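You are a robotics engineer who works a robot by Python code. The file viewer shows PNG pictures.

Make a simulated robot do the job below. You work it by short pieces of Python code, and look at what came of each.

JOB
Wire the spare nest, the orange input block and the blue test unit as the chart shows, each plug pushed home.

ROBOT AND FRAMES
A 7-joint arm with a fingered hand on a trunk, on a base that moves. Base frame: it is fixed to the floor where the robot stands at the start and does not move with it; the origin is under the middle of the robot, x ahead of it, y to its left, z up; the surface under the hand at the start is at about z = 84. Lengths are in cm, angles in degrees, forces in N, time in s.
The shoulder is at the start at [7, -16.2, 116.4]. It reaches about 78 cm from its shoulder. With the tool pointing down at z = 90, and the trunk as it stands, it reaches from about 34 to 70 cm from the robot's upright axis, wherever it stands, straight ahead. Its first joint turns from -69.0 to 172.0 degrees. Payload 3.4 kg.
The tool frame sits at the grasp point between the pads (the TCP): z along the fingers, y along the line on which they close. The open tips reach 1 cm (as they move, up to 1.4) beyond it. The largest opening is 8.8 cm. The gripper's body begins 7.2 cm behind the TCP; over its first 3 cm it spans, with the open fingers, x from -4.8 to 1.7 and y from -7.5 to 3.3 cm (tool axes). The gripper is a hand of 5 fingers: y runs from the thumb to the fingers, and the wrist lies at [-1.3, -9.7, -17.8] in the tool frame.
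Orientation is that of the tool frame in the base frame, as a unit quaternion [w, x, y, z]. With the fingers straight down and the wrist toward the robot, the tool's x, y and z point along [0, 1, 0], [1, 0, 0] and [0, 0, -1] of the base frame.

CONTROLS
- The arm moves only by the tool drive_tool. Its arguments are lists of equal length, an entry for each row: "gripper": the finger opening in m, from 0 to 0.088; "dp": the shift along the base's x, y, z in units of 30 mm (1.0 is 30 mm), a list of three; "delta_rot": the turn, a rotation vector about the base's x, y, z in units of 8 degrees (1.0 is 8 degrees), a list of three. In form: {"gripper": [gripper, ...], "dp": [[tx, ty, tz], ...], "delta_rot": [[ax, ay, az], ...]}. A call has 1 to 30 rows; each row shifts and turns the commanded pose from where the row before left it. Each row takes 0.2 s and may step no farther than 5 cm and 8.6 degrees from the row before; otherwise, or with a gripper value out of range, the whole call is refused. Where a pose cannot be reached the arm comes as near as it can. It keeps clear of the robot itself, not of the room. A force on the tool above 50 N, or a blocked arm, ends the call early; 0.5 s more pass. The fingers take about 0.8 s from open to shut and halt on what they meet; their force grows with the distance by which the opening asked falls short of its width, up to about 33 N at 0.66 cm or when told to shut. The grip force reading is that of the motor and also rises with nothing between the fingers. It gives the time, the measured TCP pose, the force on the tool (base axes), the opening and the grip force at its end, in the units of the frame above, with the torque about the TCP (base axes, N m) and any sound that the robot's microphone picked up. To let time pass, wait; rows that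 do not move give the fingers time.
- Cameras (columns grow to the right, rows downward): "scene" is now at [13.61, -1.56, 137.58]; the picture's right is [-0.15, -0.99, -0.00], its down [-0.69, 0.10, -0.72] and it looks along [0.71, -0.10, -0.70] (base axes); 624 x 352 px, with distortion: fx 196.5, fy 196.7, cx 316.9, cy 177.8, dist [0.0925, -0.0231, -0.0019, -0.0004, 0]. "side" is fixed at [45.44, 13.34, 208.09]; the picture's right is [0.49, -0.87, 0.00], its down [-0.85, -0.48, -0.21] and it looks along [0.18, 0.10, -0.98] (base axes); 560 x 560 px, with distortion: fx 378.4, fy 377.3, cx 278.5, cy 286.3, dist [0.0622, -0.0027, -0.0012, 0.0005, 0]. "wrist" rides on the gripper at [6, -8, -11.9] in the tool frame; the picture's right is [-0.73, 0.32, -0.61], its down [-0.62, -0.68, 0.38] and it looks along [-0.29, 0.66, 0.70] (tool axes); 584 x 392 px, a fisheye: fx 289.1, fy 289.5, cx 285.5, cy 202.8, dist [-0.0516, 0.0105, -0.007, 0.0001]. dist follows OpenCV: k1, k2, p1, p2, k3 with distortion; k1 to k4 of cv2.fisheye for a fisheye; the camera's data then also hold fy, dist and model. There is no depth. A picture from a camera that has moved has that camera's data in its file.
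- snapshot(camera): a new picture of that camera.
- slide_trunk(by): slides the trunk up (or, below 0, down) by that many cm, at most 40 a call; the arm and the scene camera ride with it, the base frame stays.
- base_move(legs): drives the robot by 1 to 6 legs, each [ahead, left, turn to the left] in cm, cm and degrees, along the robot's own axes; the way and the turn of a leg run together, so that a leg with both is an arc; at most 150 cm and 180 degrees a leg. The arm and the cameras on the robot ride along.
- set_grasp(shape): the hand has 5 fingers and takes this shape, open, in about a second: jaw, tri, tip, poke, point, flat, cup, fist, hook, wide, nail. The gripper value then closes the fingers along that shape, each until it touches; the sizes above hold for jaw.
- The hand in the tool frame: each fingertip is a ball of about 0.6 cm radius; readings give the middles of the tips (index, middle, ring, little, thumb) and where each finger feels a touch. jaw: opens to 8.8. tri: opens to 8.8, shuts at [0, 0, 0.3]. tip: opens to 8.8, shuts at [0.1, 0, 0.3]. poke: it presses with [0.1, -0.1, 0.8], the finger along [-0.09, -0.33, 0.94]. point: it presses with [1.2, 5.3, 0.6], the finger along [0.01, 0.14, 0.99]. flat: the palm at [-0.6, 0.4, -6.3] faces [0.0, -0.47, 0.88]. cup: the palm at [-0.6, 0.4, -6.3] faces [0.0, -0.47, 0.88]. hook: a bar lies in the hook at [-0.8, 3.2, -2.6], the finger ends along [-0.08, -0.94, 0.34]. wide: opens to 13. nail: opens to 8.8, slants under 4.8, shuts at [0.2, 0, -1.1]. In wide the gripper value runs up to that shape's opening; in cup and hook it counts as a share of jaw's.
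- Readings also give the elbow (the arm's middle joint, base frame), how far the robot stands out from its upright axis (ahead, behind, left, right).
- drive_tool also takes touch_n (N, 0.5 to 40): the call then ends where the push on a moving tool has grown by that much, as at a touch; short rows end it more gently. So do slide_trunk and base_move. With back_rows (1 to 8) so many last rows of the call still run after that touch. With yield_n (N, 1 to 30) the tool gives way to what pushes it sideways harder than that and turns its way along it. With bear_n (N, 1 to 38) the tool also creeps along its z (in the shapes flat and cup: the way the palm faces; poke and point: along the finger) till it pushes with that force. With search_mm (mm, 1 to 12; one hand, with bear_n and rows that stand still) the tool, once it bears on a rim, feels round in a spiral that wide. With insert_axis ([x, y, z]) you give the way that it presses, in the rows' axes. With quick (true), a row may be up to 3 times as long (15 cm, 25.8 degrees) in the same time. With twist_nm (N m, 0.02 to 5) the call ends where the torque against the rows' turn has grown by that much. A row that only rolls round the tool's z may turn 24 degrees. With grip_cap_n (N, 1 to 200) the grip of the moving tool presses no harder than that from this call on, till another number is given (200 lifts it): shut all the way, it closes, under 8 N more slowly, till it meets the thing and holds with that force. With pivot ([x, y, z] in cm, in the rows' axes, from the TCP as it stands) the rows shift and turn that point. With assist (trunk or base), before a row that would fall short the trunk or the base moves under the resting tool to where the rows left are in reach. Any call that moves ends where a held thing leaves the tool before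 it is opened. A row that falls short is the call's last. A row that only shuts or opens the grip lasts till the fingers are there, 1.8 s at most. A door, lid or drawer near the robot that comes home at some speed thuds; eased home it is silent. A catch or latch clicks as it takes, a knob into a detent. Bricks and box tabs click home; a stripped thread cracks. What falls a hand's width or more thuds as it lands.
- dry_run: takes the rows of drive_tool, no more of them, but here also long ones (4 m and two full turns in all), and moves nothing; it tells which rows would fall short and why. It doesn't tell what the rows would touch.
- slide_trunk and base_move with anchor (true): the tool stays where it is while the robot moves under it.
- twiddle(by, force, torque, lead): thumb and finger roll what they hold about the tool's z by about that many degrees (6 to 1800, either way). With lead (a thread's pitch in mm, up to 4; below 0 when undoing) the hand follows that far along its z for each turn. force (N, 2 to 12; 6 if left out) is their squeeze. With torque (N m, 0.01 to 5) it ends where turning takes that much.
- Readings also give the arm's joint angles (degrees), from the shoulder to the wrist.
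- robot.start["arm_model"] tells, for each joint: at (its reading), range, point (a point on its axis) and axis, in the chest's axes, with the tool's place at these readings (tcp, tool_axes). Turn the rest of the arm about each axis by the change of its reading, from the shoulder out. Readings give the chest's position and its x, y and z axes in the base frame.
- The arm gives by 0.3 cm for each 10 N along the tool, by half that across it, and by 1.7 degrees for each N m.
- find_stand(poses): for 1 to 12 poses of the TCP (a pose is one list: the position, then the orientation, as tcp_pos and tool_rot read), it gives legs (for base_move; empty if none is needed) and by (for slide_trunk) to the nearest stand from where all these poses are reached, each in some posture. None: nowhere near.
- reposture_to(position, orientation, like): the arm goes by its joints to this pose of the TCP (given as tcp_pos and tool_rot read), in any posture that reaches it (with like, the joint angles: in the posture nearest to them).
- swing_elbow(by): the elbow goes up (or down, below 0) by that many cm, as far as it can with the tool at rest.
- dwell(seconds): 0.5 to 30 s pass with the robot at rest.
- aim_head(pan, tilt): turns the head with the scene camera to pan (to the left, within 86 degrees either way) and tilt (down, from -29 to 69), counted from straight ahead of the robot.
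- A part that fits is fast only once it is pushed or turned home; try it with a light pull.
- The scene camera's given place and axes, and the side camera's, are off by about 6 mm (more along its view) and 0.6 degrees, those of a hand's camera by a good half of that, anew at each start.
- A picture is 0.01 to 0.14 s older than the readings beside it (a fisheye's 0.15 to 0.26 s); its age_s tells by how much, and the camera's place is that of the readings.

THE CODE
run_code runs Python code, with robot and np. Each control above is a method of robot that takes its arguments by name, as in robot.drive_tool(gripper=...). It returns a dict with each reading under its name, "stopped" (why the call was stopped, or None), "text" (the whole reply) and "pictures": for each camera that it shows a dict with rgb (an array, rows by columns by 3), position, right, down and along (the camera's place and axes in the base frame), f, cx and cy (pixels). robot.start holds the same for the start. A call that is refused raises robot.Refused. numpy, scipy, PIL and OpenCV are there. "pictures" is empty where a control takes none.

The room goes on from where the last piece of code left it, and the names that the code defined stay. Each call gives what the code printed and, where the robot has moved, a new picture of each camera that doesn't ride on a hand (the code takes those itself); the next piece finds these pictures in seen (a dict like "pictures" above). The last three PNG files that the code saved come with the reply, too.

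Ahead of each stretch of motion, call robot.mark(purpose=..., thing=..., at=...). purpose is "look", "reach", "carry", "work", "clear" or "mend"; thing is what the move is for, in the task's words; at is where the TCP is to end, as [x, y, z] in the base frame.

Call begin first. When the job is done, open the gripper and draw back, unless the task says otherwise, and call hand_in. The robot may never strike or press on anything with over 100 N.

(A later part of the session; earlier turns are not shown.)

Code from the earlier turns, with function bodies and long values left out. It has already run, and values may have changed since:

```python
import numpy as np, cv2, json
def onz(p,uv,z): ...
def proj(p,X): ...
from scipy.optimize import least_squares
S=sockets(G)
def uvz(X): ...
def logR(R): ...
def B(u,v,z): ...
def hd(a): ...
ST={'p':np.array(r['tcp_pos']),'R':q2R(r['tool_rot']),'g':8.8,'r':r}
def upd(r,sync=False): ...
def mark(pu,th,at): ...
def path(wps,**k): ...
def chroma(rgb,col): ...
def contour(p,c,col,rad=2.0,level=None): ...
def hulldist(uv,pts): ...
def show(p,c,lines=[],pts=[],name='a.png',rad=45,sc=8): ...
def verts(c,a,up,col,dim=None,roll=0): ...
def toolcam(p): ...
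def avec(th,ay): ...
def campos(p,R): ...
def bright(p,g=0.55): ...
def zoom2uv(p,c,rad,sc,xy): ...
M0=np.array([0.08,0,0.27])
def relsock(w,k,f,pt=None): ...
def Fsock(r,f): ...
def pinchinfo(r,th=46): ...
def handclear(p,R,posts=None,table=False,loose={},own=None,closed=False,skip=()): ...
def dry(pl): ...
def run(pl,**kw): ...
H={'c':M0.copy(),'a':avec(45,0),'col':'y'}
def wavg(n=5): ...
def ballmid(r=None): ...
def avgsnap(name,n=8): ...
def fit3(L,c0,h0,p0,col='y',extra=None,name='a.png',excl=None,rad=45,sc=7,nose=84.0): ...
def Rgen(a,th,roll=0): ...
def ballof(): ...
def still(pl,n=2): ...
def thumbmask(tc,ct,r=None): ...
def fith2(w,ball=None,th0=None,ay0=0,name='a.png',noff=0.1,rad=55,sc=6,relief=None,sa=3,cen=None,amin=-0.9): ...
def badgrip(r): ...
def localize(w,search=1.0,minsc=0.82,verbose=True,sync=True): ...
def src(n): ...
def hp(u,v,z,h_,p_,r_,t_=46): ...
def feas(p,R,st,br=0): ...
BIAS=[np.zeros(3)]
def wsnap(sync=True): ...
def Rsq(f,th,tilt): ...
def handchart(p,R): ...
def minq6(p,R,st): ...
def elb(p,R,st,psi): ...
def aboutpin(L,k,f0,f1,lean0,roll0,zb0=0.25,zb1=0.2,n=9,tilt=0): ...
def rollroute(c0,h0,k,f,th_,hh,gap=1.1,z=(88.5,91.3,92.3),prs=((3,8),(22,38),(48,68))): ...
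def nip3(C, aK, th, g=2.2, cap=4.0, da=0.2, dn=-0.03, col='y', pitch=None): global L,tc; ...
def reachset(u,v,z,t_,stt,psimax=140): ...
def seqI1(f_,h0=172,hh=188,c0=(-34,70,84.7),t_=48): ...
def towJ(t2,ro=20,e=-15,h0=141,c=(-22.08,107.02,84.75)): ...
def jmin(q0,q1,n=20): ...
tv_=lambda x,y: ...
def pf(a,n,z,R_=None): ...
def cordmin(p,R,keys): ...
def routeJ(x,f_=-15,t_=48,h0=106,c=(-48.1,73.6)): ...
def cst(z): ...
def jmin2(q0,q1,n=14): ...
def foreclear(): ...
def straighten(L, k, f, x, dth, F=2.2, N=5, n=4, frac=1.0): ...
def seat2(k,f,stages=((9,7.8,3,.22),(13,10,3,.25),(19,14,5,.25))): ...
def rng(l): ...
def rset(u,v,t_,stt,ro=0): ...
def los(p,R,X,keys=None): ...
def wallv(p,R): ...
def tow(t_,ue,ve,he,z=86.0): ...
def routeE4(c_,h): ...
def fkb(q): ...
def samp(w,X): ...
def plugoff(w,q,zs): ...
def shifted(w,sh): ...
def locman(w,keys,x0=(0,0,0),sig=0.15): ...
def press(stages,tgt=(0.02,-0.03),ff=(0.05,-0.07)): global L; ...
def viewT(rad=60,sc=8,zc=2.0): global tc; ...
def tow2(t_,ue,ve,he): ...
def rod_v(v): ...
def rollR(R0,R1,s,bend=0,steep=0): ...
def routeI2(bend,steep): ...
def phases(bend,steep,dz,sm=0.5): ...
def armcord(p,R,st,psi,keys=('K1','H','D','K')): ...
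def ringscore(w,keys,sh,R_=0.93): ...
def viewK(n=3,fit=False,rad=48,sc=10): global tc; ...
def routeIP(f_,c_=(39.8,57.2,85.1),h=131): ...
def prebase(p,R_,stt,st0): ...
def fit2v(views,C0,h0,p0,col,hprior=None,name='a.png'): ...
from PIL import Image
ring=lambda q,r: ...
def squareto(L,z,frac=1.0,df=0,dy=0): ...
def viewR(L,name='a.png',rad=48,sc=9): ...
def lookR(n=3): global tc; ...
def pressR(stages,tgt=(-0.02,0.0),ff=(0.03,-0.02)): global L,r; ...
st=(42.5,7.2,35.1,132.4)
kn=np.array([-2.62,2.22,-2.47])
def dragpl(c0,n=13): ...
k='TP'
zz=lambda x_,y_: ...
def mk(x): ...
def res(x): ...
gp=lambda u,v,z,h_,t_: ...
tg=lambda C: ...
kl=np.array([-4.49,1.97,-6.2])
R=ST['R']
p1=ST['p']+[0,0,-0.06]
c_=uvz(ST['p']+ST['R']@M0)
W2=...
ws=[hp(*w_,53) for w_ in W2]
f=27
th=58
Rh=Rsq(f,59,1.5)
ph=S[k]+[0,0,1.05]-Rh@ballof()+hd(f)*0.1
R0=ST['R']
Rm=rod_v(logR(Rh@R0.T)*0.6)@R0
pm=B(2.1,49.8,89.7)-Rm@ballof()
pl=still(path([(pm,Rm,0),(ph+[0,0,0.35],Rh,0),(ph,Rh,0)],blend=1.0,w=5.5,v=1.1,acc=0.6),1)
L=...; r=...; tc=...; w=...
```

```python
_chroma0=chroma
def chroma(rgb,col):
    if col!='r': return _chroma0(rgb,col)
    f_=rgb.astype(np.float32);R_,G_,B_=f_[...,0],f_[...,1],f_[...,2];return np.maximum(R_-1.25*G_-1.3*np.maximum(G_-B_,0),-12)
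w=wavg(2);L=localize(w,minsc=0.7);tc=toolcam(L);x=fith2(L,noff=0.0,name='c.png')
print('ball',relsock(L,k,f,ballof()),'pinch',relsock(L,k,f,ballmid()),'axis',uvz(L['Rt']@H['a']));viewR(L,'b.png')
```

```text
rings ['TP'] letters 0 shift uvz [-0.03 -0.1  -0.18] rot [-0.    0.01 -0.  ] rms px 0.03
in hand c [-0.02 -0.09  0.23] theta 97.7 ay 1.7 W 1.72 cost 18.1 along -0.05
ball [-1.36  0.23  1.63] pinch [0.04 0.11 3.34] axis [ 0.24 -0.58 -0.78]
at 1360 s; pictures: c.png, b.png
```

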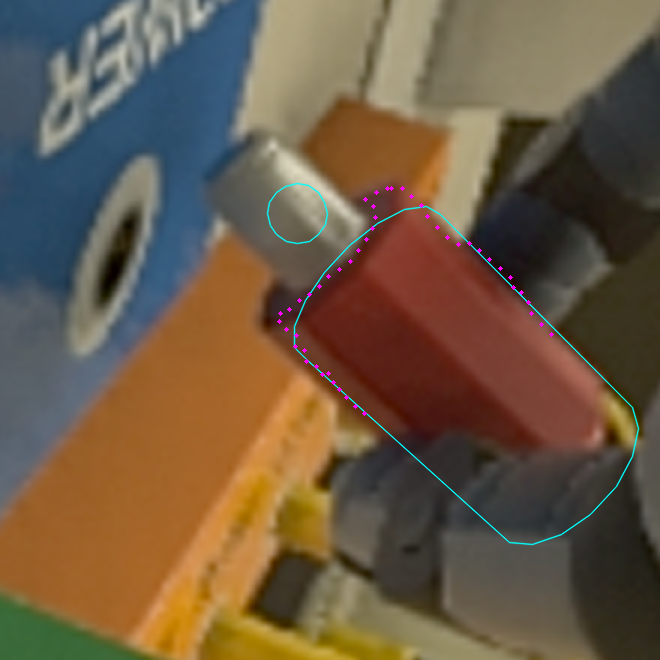

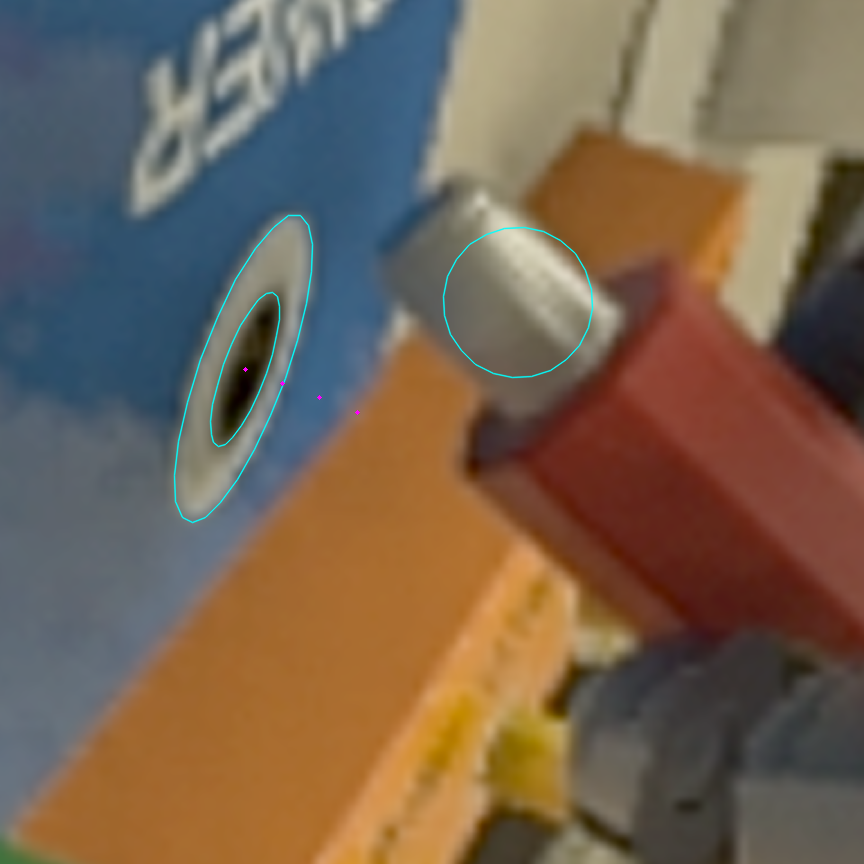

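```python
import time
PIV=np.array([0.05,-0.11,0.22]);ST['p'],ST['R']=L['t'].copy(),L['Rt'].copy();BIAS[0]=BIAS[0]+L['t']-w['t']
def qfit(w,th0,span=24):
    tc=toolcam(w);ct=contour(bright(tc,0.85),PIV+avec(th0,0)*0.6,'r',rad=2.2);ct=ct[thumbmask(tc,ct)]
    e0,e1=proj(tc,[PIV,PIV+avec(th0,0)]);d_=e1-e0;s_=(ct-e0)@d_/(d_@d_);ct=ct[(s_>-0.6)&(s_<1.15)]
    def res(x):
        a=avec(x[0],0);n=np.cross(a,[0,1.,0]);e=hulldist(proj(tc,verts(PIV+a*0.3+n*x[1],a,n,'r',[3.2,1.72,0])),ct)[0]/0.6
        return np.r_[np.sign(e)*np.sqrt(1.5*np.log1p(e*e/1.5))*0.6,x[1]/0.05]
    ts=np.arange(th0-span,th0+span+1,4.);t0=ts[np.argmin([np.sum(res([t_,0])**2) for t_ in ts])]
    s=least_squares(res,[t0,0.001],x_scale=[20,1],diff_step=None,max_nfev=8);return s.x[0],s.x[1],s.cost,len(ct)
t0=time.time();q0=qfit(w,100);print('stored',q0,time.time()-t0)
tc=toolcam(w);pe_uv=zoom2uv(tc,M0+avec(46,0)*1.2,55,6,(236,155))
s=least_squares(lambda x:proj(tc,PIV+avec(x[0],0)*x[1])[0]-pe_uv,[100,2.9],x_scale=[20,1]);print('by pin end',s.x)
LEN=float(np.clip(s.x[1],2.75,3.1));OFF=float(np.clip(s.x[0]-q0[0],-3,3));LOG=[]
Pb=lambda t_:PIV+avec(t_,0)*(LEN-0.38)
if abs(q0[0]-s.x[0])<6:
    mark('work','push the red plug into POWER on the blue unit',S['TP']+[0,0,1.6])
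    w1=wsnap(False);q1=qfit(w1,110);t1=q1[0]+OFF+3.5;LOG.append(w1);print('now',q1)
    thh=float(np.clip(t1-30,64,73))
    if t1-thh<52 and q1[2]<25:
        R1=Rsq(f,thh,0.5);p1=S[k]+[0,0,0.85]-R1@Pb(t1)+hd(f)*0.12;R0=ST['R'];c0=ST['p']+R0@PIV;c1=p1+R1@PIV;pl=[]
        for s_ in (0.3,0.7,1,1):
            Rs=rod_v(logR(R1@R0.T)*s_)@R0;pl.append((c0+(c1-c0)*[s_,s_,s_**2]-Rs@PIV,Rs,0))
        r=run(pl,grip_cap_n=5.5)
        w2=wsnap(False);q2=qfit(w2,t1,12);LOG.append(w2);t2=q2[0]+OFF+2;print('then',q2)
        if t2-thh<52 and q2[2]<25:
            aw=R1@avec(t2,0);P=lambda z,df:(S[k]+[0,0,z]+hd(f)*df-R1@Pb(t2),R1,0)
            r=run([P(0.65,0.2),P(0.45,0.15),P(0.38,0.05),P(0.38,-0.03)],bear_n=2,insert_axis=aw.tolist(),grip_cap_n=5.5);pinchinfo(r,t2)
    w=wsnap(False);q3=qfit(w,t1,16);print('end',q3,'hand',thh);L=w;tc=toolcam(w);tt=q3[0]+OFF
    H.update(c=PIV+avec(tt,0)*(LEN-2.65),a=avec(tt,0));print('ball',relsock(w,k,f,Pb(tt)),'pinch',relsock(w,k,f,PIV),'F',Fsock(ST['r'],f));viewR(w,'b.png')
    if len(LOG)>1: viewR(LOG[1],'a.png')
```

```text
stored (np.float64(102.72282285440728), np.float64(0.007479421926688125), np.float64(2.617432351161018), 22) 0.10848760604858398
by pin end [100.1    2.98]
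now (np.float64(103.57172518884151), np.float64(0.019133359302291694), np.float64(1.6426183649562383), 21)
t 1361.8 uvz [ 1.47 49.33 90.54] err [ 0.2  -0.   -0.02] [-0.15 -0.06  0.05] F [-0.3, -0.7, -0.2] open 1.37 5.8 q [ 28.   2. -56.  60. -66. -16.  16.] stop None
   | touch: [[0.0, 0.73, 0.27], -, -, -, [-0.16, -0.91, 0.15]]
   | joints allow a turn about the tool's z of: [0.0, 0.0]
then (np.float64(104.22677572366311), np.float64(0.012054796141780994), np.float64(3.518082288917028), 23)
t 1362.9 uvz [ 1.56 49.12 90.31] err [ 0.16 -0.03  0.2 ] [-0.09 -0.04 -0.03] F [-0.3, 0.2, 0.2] open 1.3 5.7 q [ 27.   1. -56.  59. -70. -15.  18.] stop None
   | touch: [[0.01, 1.03, 0.3], -, -, -, [-0.02, -0.82, 0.21]]
   | joints allow a turn about the tool's z of: [0.0, 0.0]
   index centre f -0.01 y 1.09 a -0.14 contact-centre f 0.03 y -0.06 a 0.07
   thumb centre f -0.07 y -1.21 a 0.08 contact-centre f -0.01 y 0.39 a -0.16
end (np.float64(127.46100726742846), np.float64(0.004144951555558502), np.float64(8.616905737486892), 24) hand 73.0
ball [-0.8  -0.01  0.87] pinch [ 1.25 -0.02  2.48] F [-0.08  0.35  0.2 ]
at 1364 s; pictures: scene, side, b.png, a.png
```

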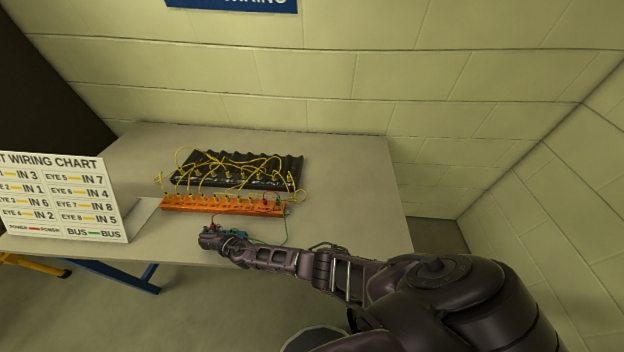

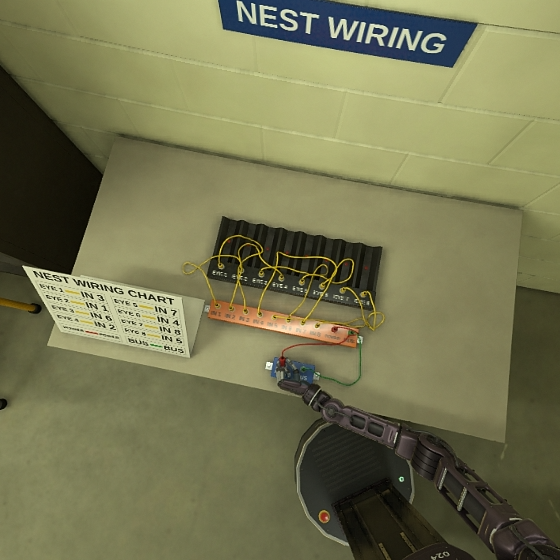

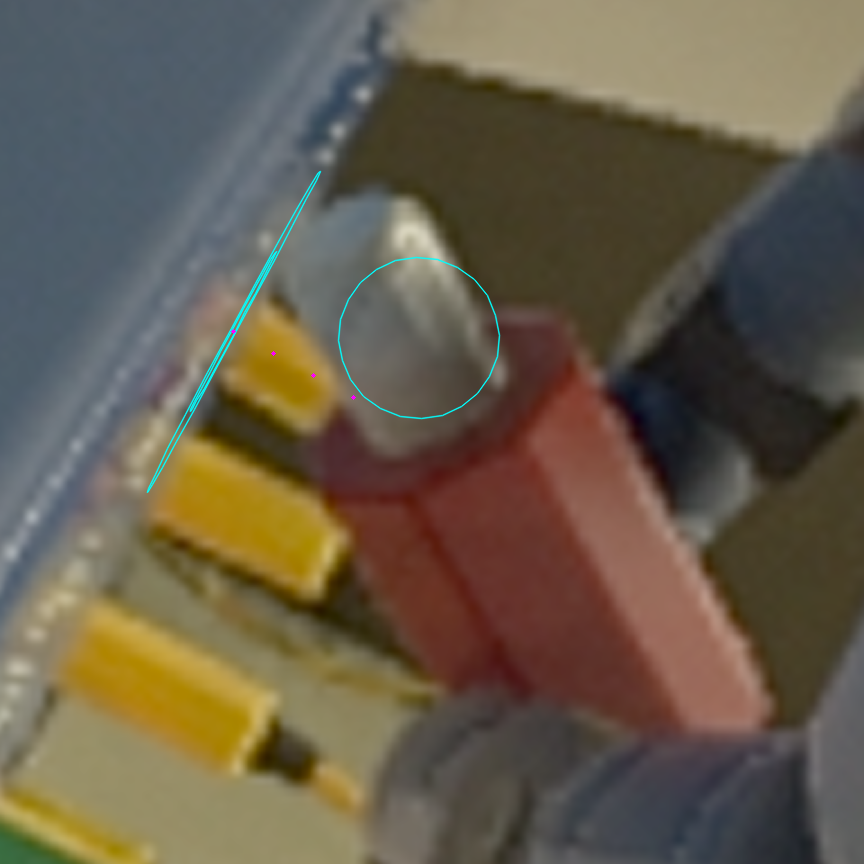

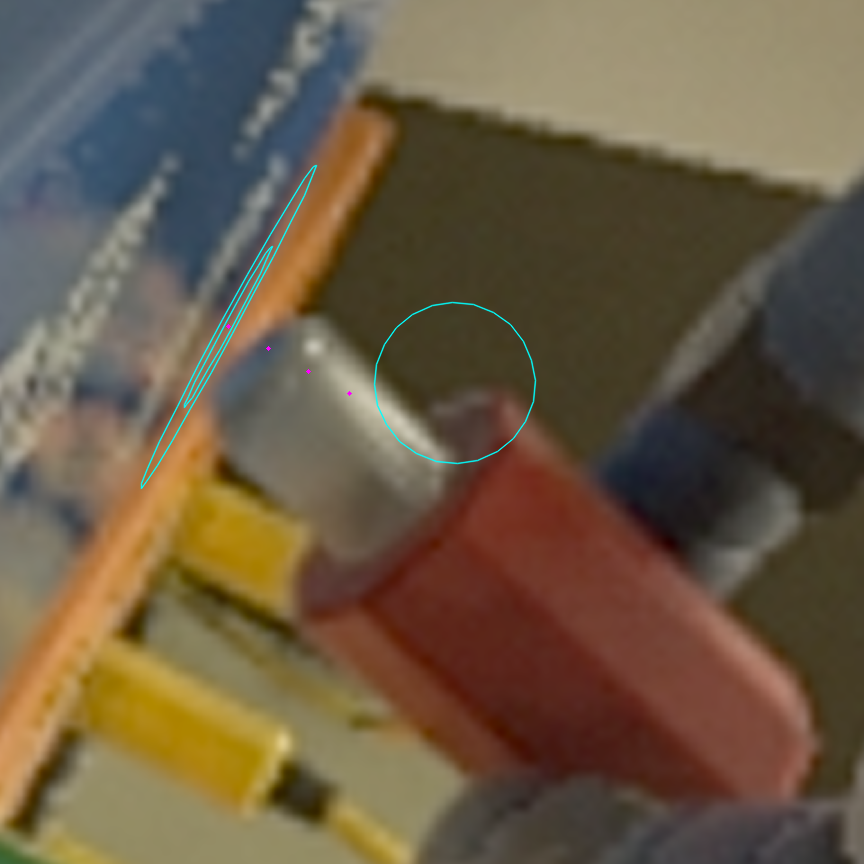

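```python
w=wavg(3);tc=toolcam(w);print(qfit(w,120,24))
show(bright(tc,0.55),np.array([0.8,0,-0.2]),[],[proj(tc,np.array(ST['r']['fingertips']))],'b.png',rad=60,sc=8)
Image.fromarray(w['rgb']).resize((1168,784),Image.LANCZOS).save('c.png')
s1=avgsnap('side',4);s2=avgsnap('scene',4)
a=show(bright(s1,0.7),B(12,55,88),[],[proj(s1,S['TP'])],None,rad=50,sc=8);b_=show(bright(s2,0.7),B(12,55,88),[],[proj(s2,S['TP'])],None,rad=50,sc=8)
Image.fromarray(np.hstack([a,b_])).save('a.png');print(ST['r']['text'])
```

```text
(np.float64(132.64592297172211), np.float64(-0.005216326709992802), np.float64(5.931190774410379), 20)
t: 1362.9
tcp_pos: [47.4, 12.99, 90.31]
tool_rot: [0.55, -0.3, 0.746, 0.226]
wrist_force: [-0.3, 0.2, 0.2]
torque: [0.02, 0.02, -0.02]
opening: 1.3
finger_force: 5.7
shape: tip
fingertips: [[-0.06, 1.09, 0.29], [-0.66, -0.27, -4.95], [-2.1, -0.41, -5.38], [-3.14, -0.35, -5.89], [0.14, -1.21, 0.18]]
touch: [[0.01, 1.03, 0.3], -, -, -, [-0.02, -0.82, 0.21]]
joint angles: [27.0, 1.3, -55.6, 59.1, -69.9, -15.3, 18.0]
elbow: [44.5, -30.11, 105.54]
joints allow a turn about the tool's z of: [0.0, 0.0]
trunk travel left (down, up): [-81.1, 12.9]
robot x, y, heading: [19.37, -38.47, 52.2]
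stands out: [59.6, 26.1, 26.1, 26.1]
chest position: [19.45, -39.07, 132.51]
chest axes: [[0.6131, 0.79, -0.0006], [-0.79, 0.6131, 0.0007], [0.001, 0.0001, 1.0]]
head pan, tilt: [-30.1, 47.9]
at 1373 s; pictures: b.png, c.png, a.png
```

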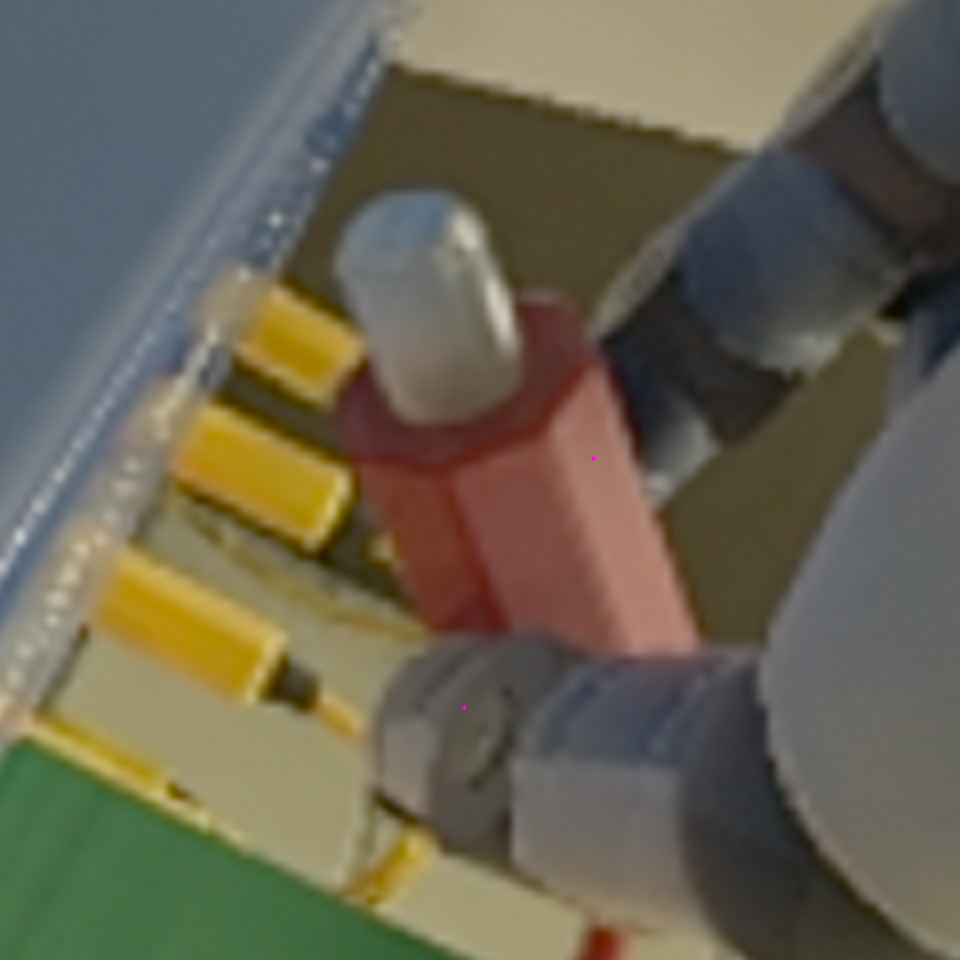

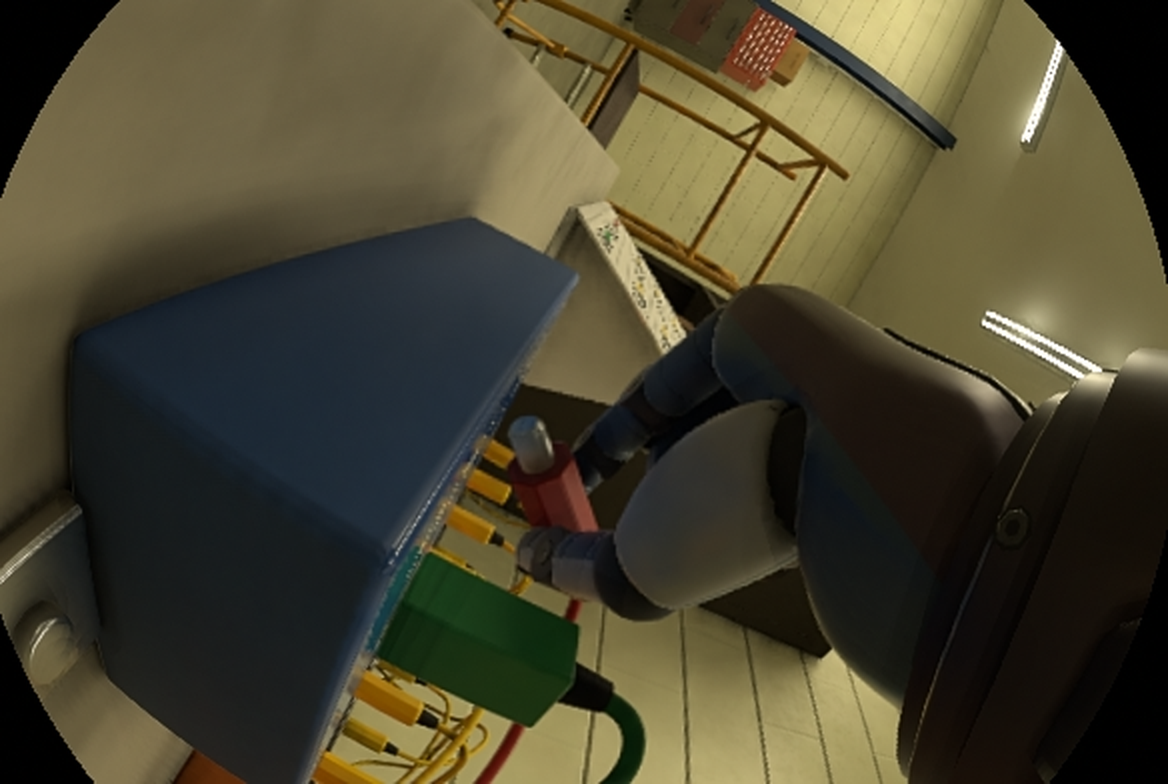

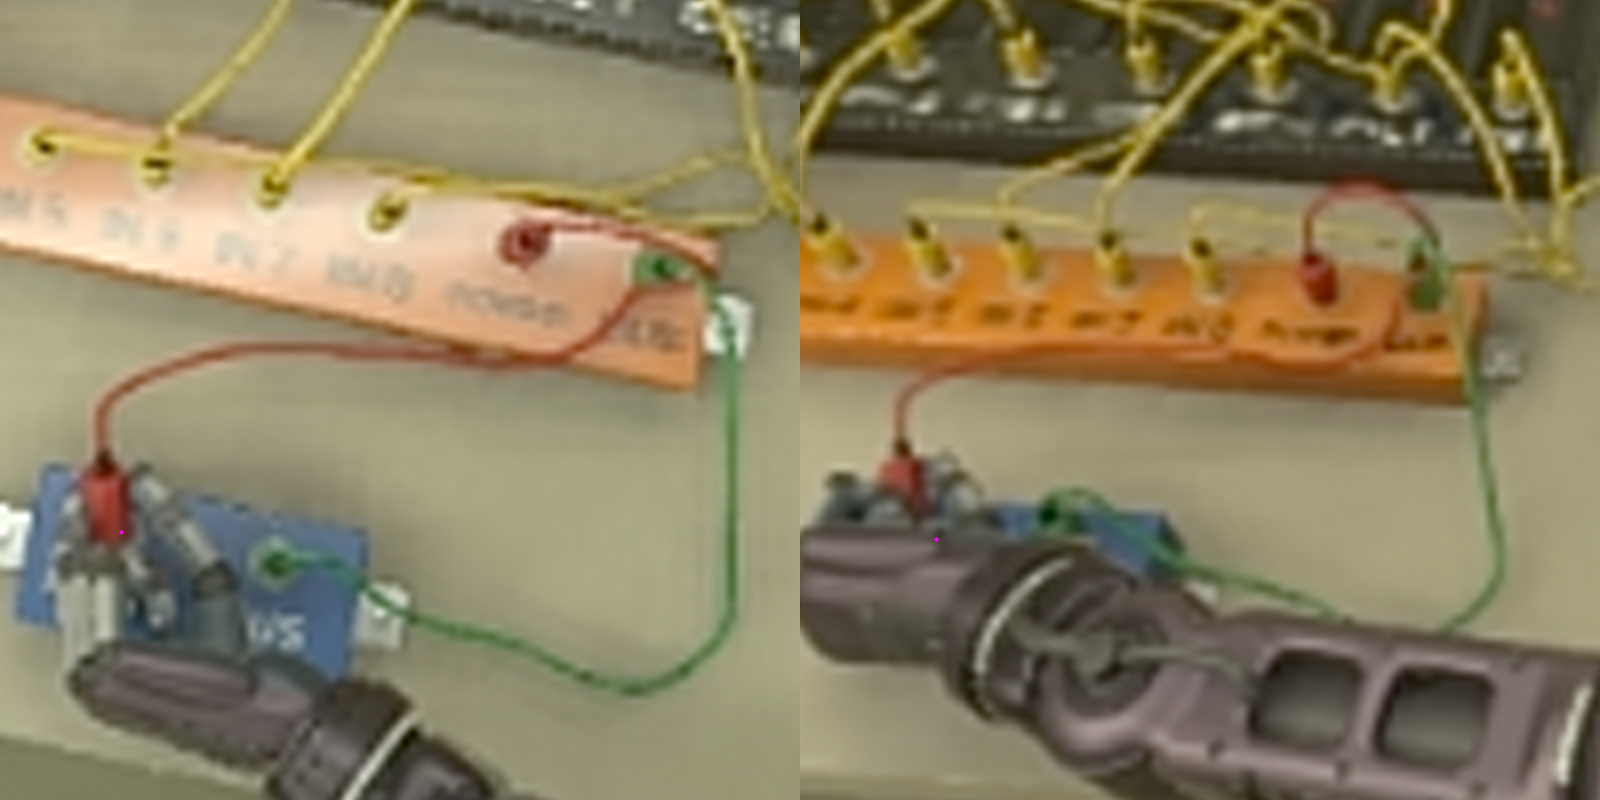

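```python
ST['p'],ST['R']=w['t'].copy(),w['Rt'].copy();print(uvz(ST['p']),uvz(BIAS[0]+B(0,0,0)))
ws=[gp(2.6,51.6,91.4,188,148),gp(8.0,54.4,90.6,146,126),gp(13.6,54.2,87.2,117,112),gp(14.8,54.0,84.85,112,107)]
pl=still(path([q+(0,) for q in ws],blend=1.5,w=8,v=2.2),1)
print([handclear(p_,R_,closed=True,table=True)[0] for p_,R_,_ in pl],[round(float(cordmin(p_,R_,['G'])),1) for p_,R_,_ in pl],[uvz(p_+R_@(PIV+avec(130,0)*2.9)).round(1) for p_,R_,_ in pl[:6]])
if dry(pl):
    mark('mend','set the red plug down to take it with three fingers',pl[-1][0])
    r=run(pl,grip_cap_n=5);print(r['fingertips'])
    w=wavg(2);tc=toolcam(w)
    Image.fromarray(w['rgb']).resize((1168,784),Image.LANCZOS).save('b.png')
```

```text
[ 1.51 48.94 89.98] [-0.06 -0.26 -0.25]
[0.5, 0.8, 1.4, 1.7, 1.6, 1.6, 1.7, 1.9, 2.2, 2.5, 2.5, 2.7, 2.5, 2.3, 1.1, 0.1, 0.1] [0.9, 0.8, 1.1, 1.3, 1.2, 1.1, 1.0, 1.1, 1.3, 1.4, 1.2, 1.2, 1.1, 1.3, 1.3, 1.1, 1.1] [array([ 2.7, 47.3, 88.7]), array([ 2.9, 47.8, 89.4]), array([ 3. , 48.4, 90.1]), array([ 3.3, 49. , 90.5]), array([ 3.8, 49.4, 90.6]), array([ 4.3, 49.8, 90.7])]
t 1381.3 uvz [14.99 54.25 85.31] err [ 0.3  -0.11  0.18] [-0.2  -0.22  0.16] F [0.2, -0.4, 0.5] open 1.26 5.1 q [ 36.   1. -53.  59. -12. -76.  58.] stop None
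   | touch: [[0.06, 0.83, 0.33], -, -, -, [0.13, -0.9, 0.14]]
   | joints allow a turn about the tool's z of: [20.0, -90.0]
[[0.1, 0.98, 0.31], [-0.69, -0.34, -4.79], [-2.1, -0.41, -5.38], [-3.13, -0.51, -5.94], [0.19, -1.15, 0.06]]
at 1383 s; pictures: scene, side, b.png
```

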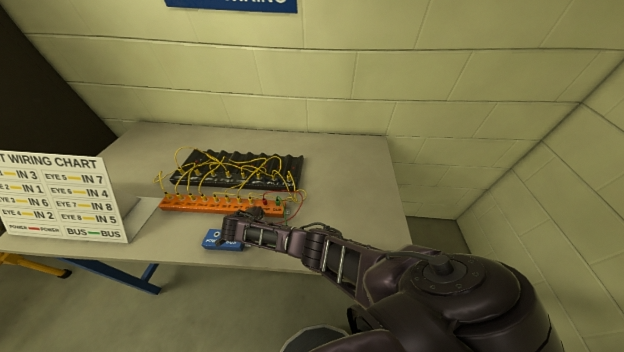

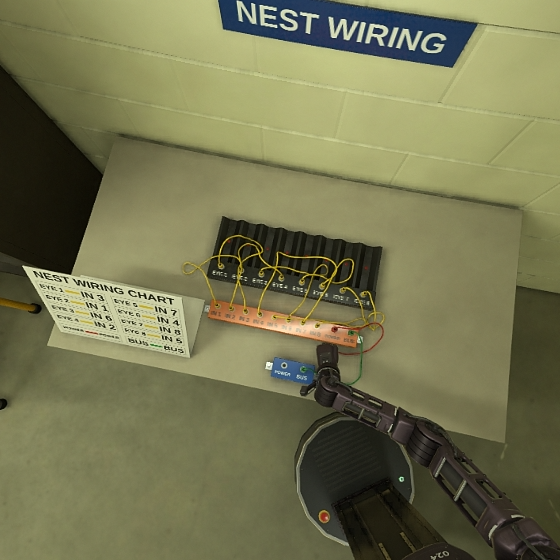

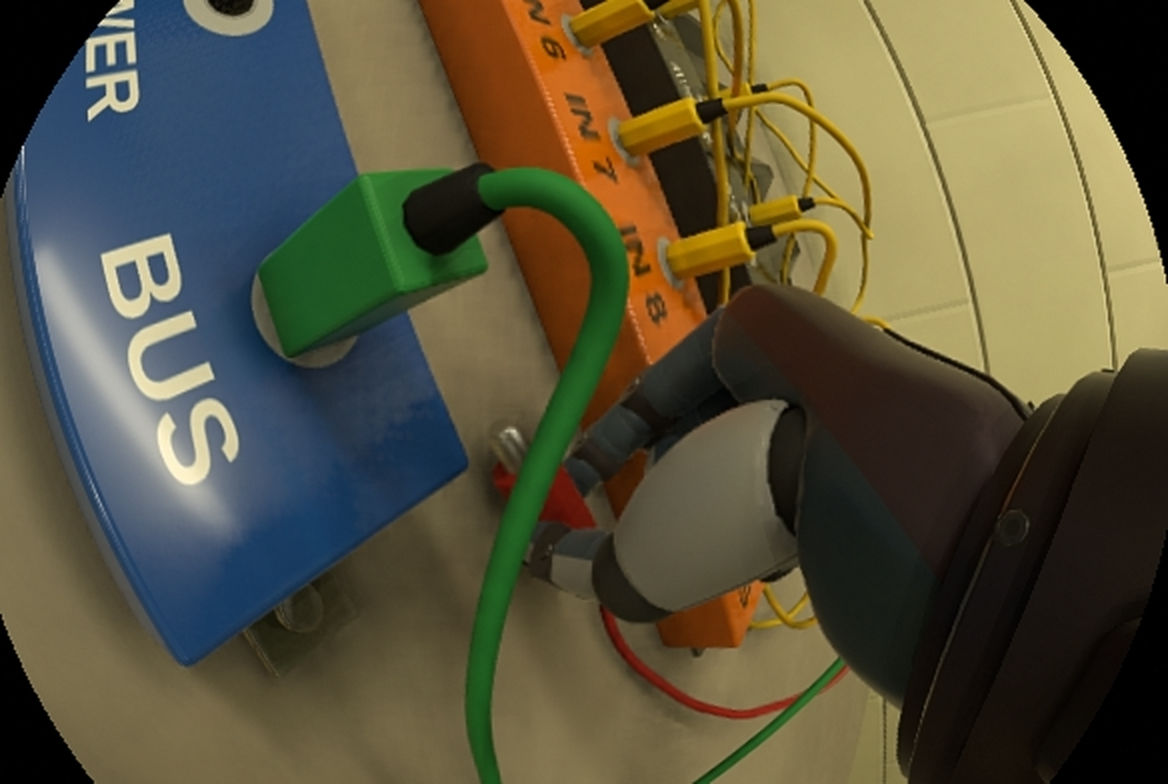

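```python
R0=ST['R'];p0=ST['p'];p2,R2_=gp(13.0,53.2,89.3,118,80)
pl=[(p0,R0,2.6)]*2+still(path([(p0+[0,0,2.0],R0,2.6),(p2,R2_,2.6)],blend=1,w=8,v=2.5,g0=2.6),0)
print([handclear(p_,R_,table=True)[0] for p_,R_,_ in pl],[round(float(cordmin(p_,R_,['G'])),1) for p_,R_,_ in pl])
r=run(pl,grip_cap_n=5)
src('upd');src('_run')
r=robot.set_grasp(shape='tri');print(r['text']);upd(r)
BIAS[0]=np.zeros(3);w=wavg(3);L=localize(w,minsc=0.75,sync=False);tc=toolcam(w)
Image.fromarray(w['rgb']).resize((1168,784),Image.LANCZOS).save('b.png')
s1=avgsnap('side',4);show(bright(s1,0.7),B(14,56,88),[],[],'a.png',rad=55,sc=7);print(ST['g'])
```

```text
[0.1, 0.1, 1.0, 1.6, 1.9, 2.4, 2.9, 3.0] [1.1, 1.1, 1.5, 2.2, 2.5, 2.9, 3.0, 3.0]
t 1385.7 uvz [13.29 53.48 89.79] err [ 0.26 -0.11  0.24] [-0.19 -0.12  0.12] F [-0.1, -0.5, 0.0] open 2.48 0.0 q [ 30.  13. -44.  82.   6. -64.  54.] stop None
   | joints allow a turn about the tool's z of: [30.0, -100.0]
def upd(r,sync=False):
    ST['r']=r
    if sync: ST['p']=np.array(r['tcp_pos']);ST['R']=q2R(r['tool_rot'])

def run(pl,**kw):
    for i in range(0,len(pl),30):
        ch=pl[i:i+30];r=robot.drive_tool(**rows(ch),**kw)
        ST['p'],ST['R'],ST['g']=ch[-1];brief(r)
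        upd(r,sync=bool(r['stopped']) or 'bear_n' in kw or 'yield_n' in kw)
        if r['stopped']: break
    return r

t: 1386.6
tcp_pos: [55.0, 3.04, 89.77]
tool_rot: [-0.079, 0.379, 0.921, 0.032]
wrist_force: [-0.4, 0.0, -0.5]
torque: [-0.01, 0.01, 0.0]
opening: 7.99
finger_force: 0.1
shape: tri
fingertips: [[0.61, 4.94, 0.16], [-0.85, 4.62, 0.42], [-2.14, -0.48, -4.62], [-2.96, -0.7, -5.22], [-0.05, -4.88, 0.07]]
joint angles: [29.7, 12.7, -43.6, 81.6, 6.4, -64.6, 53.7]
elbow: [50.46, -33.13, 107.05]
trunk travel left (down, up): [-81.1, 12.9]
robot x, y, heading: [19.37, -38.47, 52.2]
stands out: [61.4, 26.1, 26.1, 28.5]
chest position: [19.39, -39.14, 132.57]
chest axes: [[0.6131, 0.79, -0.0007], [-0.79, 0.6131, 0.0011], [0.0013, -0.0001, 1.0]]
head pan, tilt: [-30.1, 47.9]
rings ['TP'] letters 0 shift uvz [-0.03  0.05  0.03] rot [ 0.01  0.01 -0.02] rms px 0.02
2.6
at 1390 s; pictures: scene, side, b.png, a.png
```

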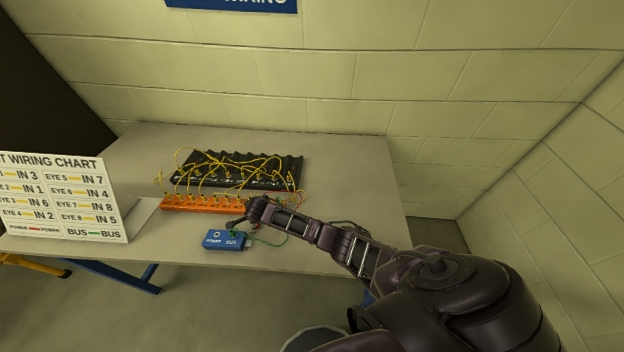

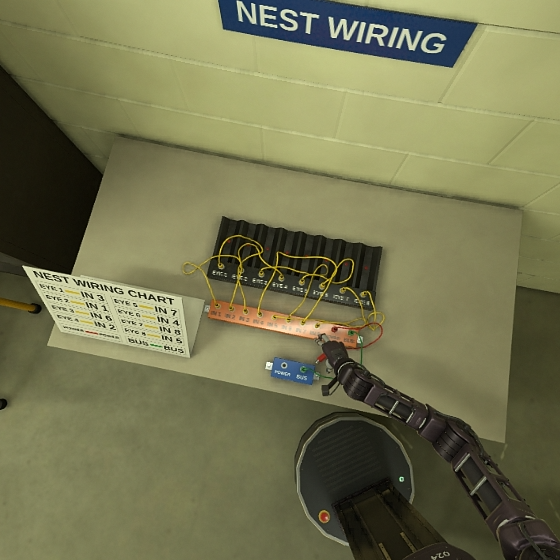

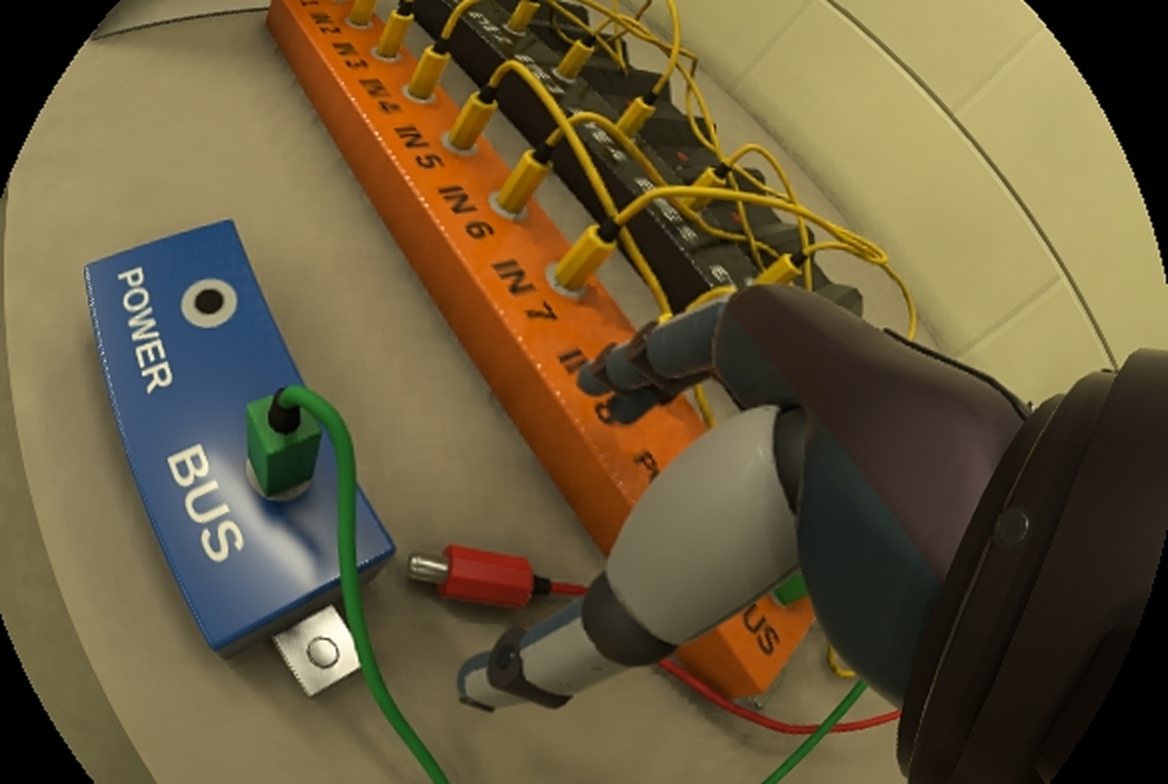

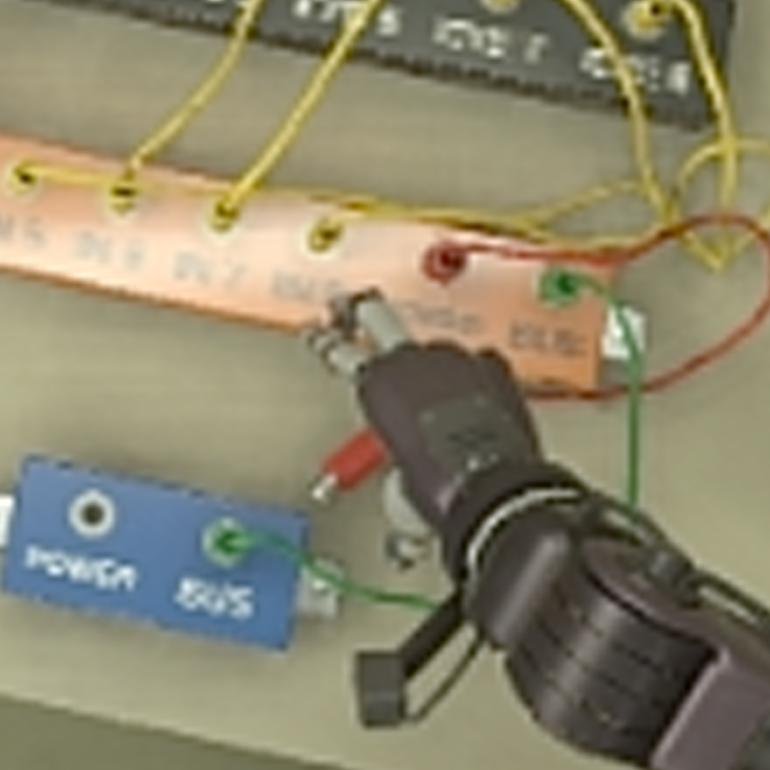

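```python
WA=L;ST['p'],ST['R'],ST['g']=L['t'].copy(),L['Rt'].copy(),8.8;BIAS[0]=L['t']-w['t']
C,a3,x3=fit3(L,B(13.2,53.6,84.85),145,0,col='r',name='a.png',extra=lambda c,a:[a[2]/0.03]);hR=x3[3]
for nm,q in dict(FL=(85,267),BL=(232,220),BR=(396,548),FR=(214,650)).items(): print(nm,uvz(np.ravel(onz(L,(np.array(q)+.5)/2-.5,87.33))))
for th_ in (76,80,85):
    R=Rgen(hd(hR-2),th_);pp=C-R@np.array([0.22,-0.08,0.3]);print(th_,handclear(pp,R),uvz(pp+R@kn).round(1),len(feas(pp,R,st)))
    for f_ in (-5,0,5,10):
        R=Rsq(f_,th_,0);pp=S['TP']+[0,0,1.35]-R@np.array([0.22,-0.08,0.3]);o=feas(pp,R,st)
        print('   TP',f_,handclear(pp,R,closed=True,table=True),campos(pp,R).round(1),len(o),o[len(o)//4] if o else None)
```

```text
centre [13.59 52.86 84.81] head 140.2 pitch -0.0 W 1.65 cost 12.9
FL [-1.27 43.98 87.33]
BL [-1.28 49.91 87.33]
BR [11.64 49.86 87.33]
FR [11.71 43.94 87.33]
76 (0.8, 'lpip/0') [14.2 56.9 86.8] 35
   TP -5 (0.8, 'itip/1') [ 9.5 33.2 85.9] 16 (55, [35, -19, -75, 28, -63, -56, 37])
   TP 0 (0.8, 'itip/1') [10.7 33.9 85.9] 25 (40, [29, -14, -61, 39, -76, -48, 30])
   TP 5 (0.8, 'itip/1') [11.9 34.7 85.9] 28 (35, [25, -11, -56, 45, -80, -41, 26])
   TP 10 (0.8, 'itip/1') [13.1 35.6 85.9] 29 (29, [22, -9, -51, 50, -85, -33, 24])
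80 (1.1, 'lpip/0') [14.1 56.8 87. ] 34
   TP -5 (0.8, 'itip/1') [ 9.5 33.4 85. ] 0 None
   TP 0 (0.8, 'ipip/1') [10.7 34.1 85. ] 22 (45, [31, -17, -66, 31, -79, -51, 37])
   TP 5 (0.8, 'ipip/1') [11.9 34.9 85. ] 26 (35, [26, -13, -56, 40, -89, -43, 33])
   TP 10 (0.8, 'ipip/1') [13.  35.9 85. ] 29 (29, [23, -11, -51, 46, -95, -35, 32])
85 (1.6, 'rpip/0') [13.9 56.7 87.3] 34
   TP -5 (0.6, 'ipip/1') [ 9.5 33.8 83.8] 0 None
   TP 0 (0.5, 'ipip/1') [10.7 34.5 83.8] 0 None
   TP 5 (0.5, 'ipip/1') [11.9 35.3 83.8] 25 (40, [29, -16, -61, 29, -95, -48, 42])
   TP 10 (0.5, 'ipip/1') [12.9 36.2 83.8] 27 (29, [24, -13, -51, 38, -107, -39, 42])
at 1390 s; pictures: a.png
```

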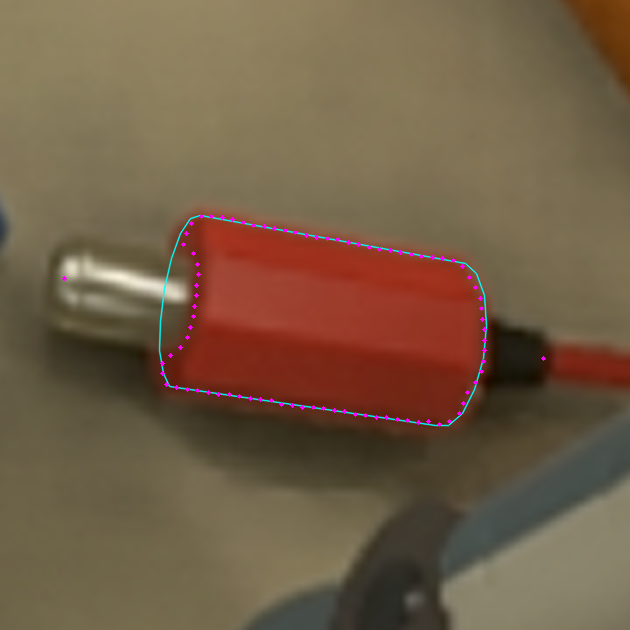

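```python
th=77;hR=140;C[2]=84.83;TC=np.array([0.22,-0.06,0.33])
Rp=Rgen(hd(hR-1),th);pp=C-Rp@TC;R0=ST['R'];p0=ST['p']
Rm=rod_v(logR(Rp@R0.T)*0.35)@R0;Rn=rod_v(logR(Rp@R0.T)*0.7)@R0
pl=[(p0*0.8+(pp+[0,0,4.4])*0.2,Rm,2.8),(p0*0.4+(pp+[0,0,4.2])*0.6,Rn,2.8),(pp+[0,0,3.6],Rp,2.8),(pp+[0,0,2.4],Rp,2.8),(pp+[0,0,1.5],Rp,2.8),(pp+[0,0,1.3],Rp,2.8)]
mark('mend','take the red plug with thumb and two fingers',pp)
r=run(pl);print(r['fingertips'])
w=wavg(3);L=localize(w,minsc=0.75);tc=toolcam(L)
C2,a2,x3=fit3(L,C,hR,0,col='r',extra=lambda c,a:[a[2]/0.02,(c[2]-84.83)/0.05],name='a.png',excl=lambda ct:thumbmask(tc,ct))
print('in tool',L['Rt'].T@(C2-L['t']-[0,0,-1.3]))
show(bright(tc,0.7),M0+avec(70,0)*0.6,[],[proj(tc,np.array(r['fingertips']))],'b.png',rad=75,sc=6)
```

```text
t 1392.7 uvz [13.83 53.11 86.24] err [ 0.03 -0.09 -0.16] [ 0.05  0.02 -0.2 ] F [-0.7, -0.5, 0.5] open 2.85 0.1 q [ 32.  18. -48.  73.  30. -46.  28.] stop None
   | joints allow a turn about the tool's z of: [60.0, -60.0]
[[0.7, 2.04, 0.37], [-0.64, 1.99, 0.38], [-2.08, -0.59, -4.58], [-3.13, -0.74, -5.18], [-0.03, -1.98, 0.21]]
rings ['TP'] letters 0 shift uvz [-0.02 -0.11 -0.01] rot [-0.   -0.    0.03] rms px 0.03
centre [13.66 52.87 84.84] head 139.4 pitch -0.5 W 1.68 cost 5.5
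in tool [ 0.18 -0.07  0.12]
at 1393 s; pictures: scene, side, a.png, b.png
```

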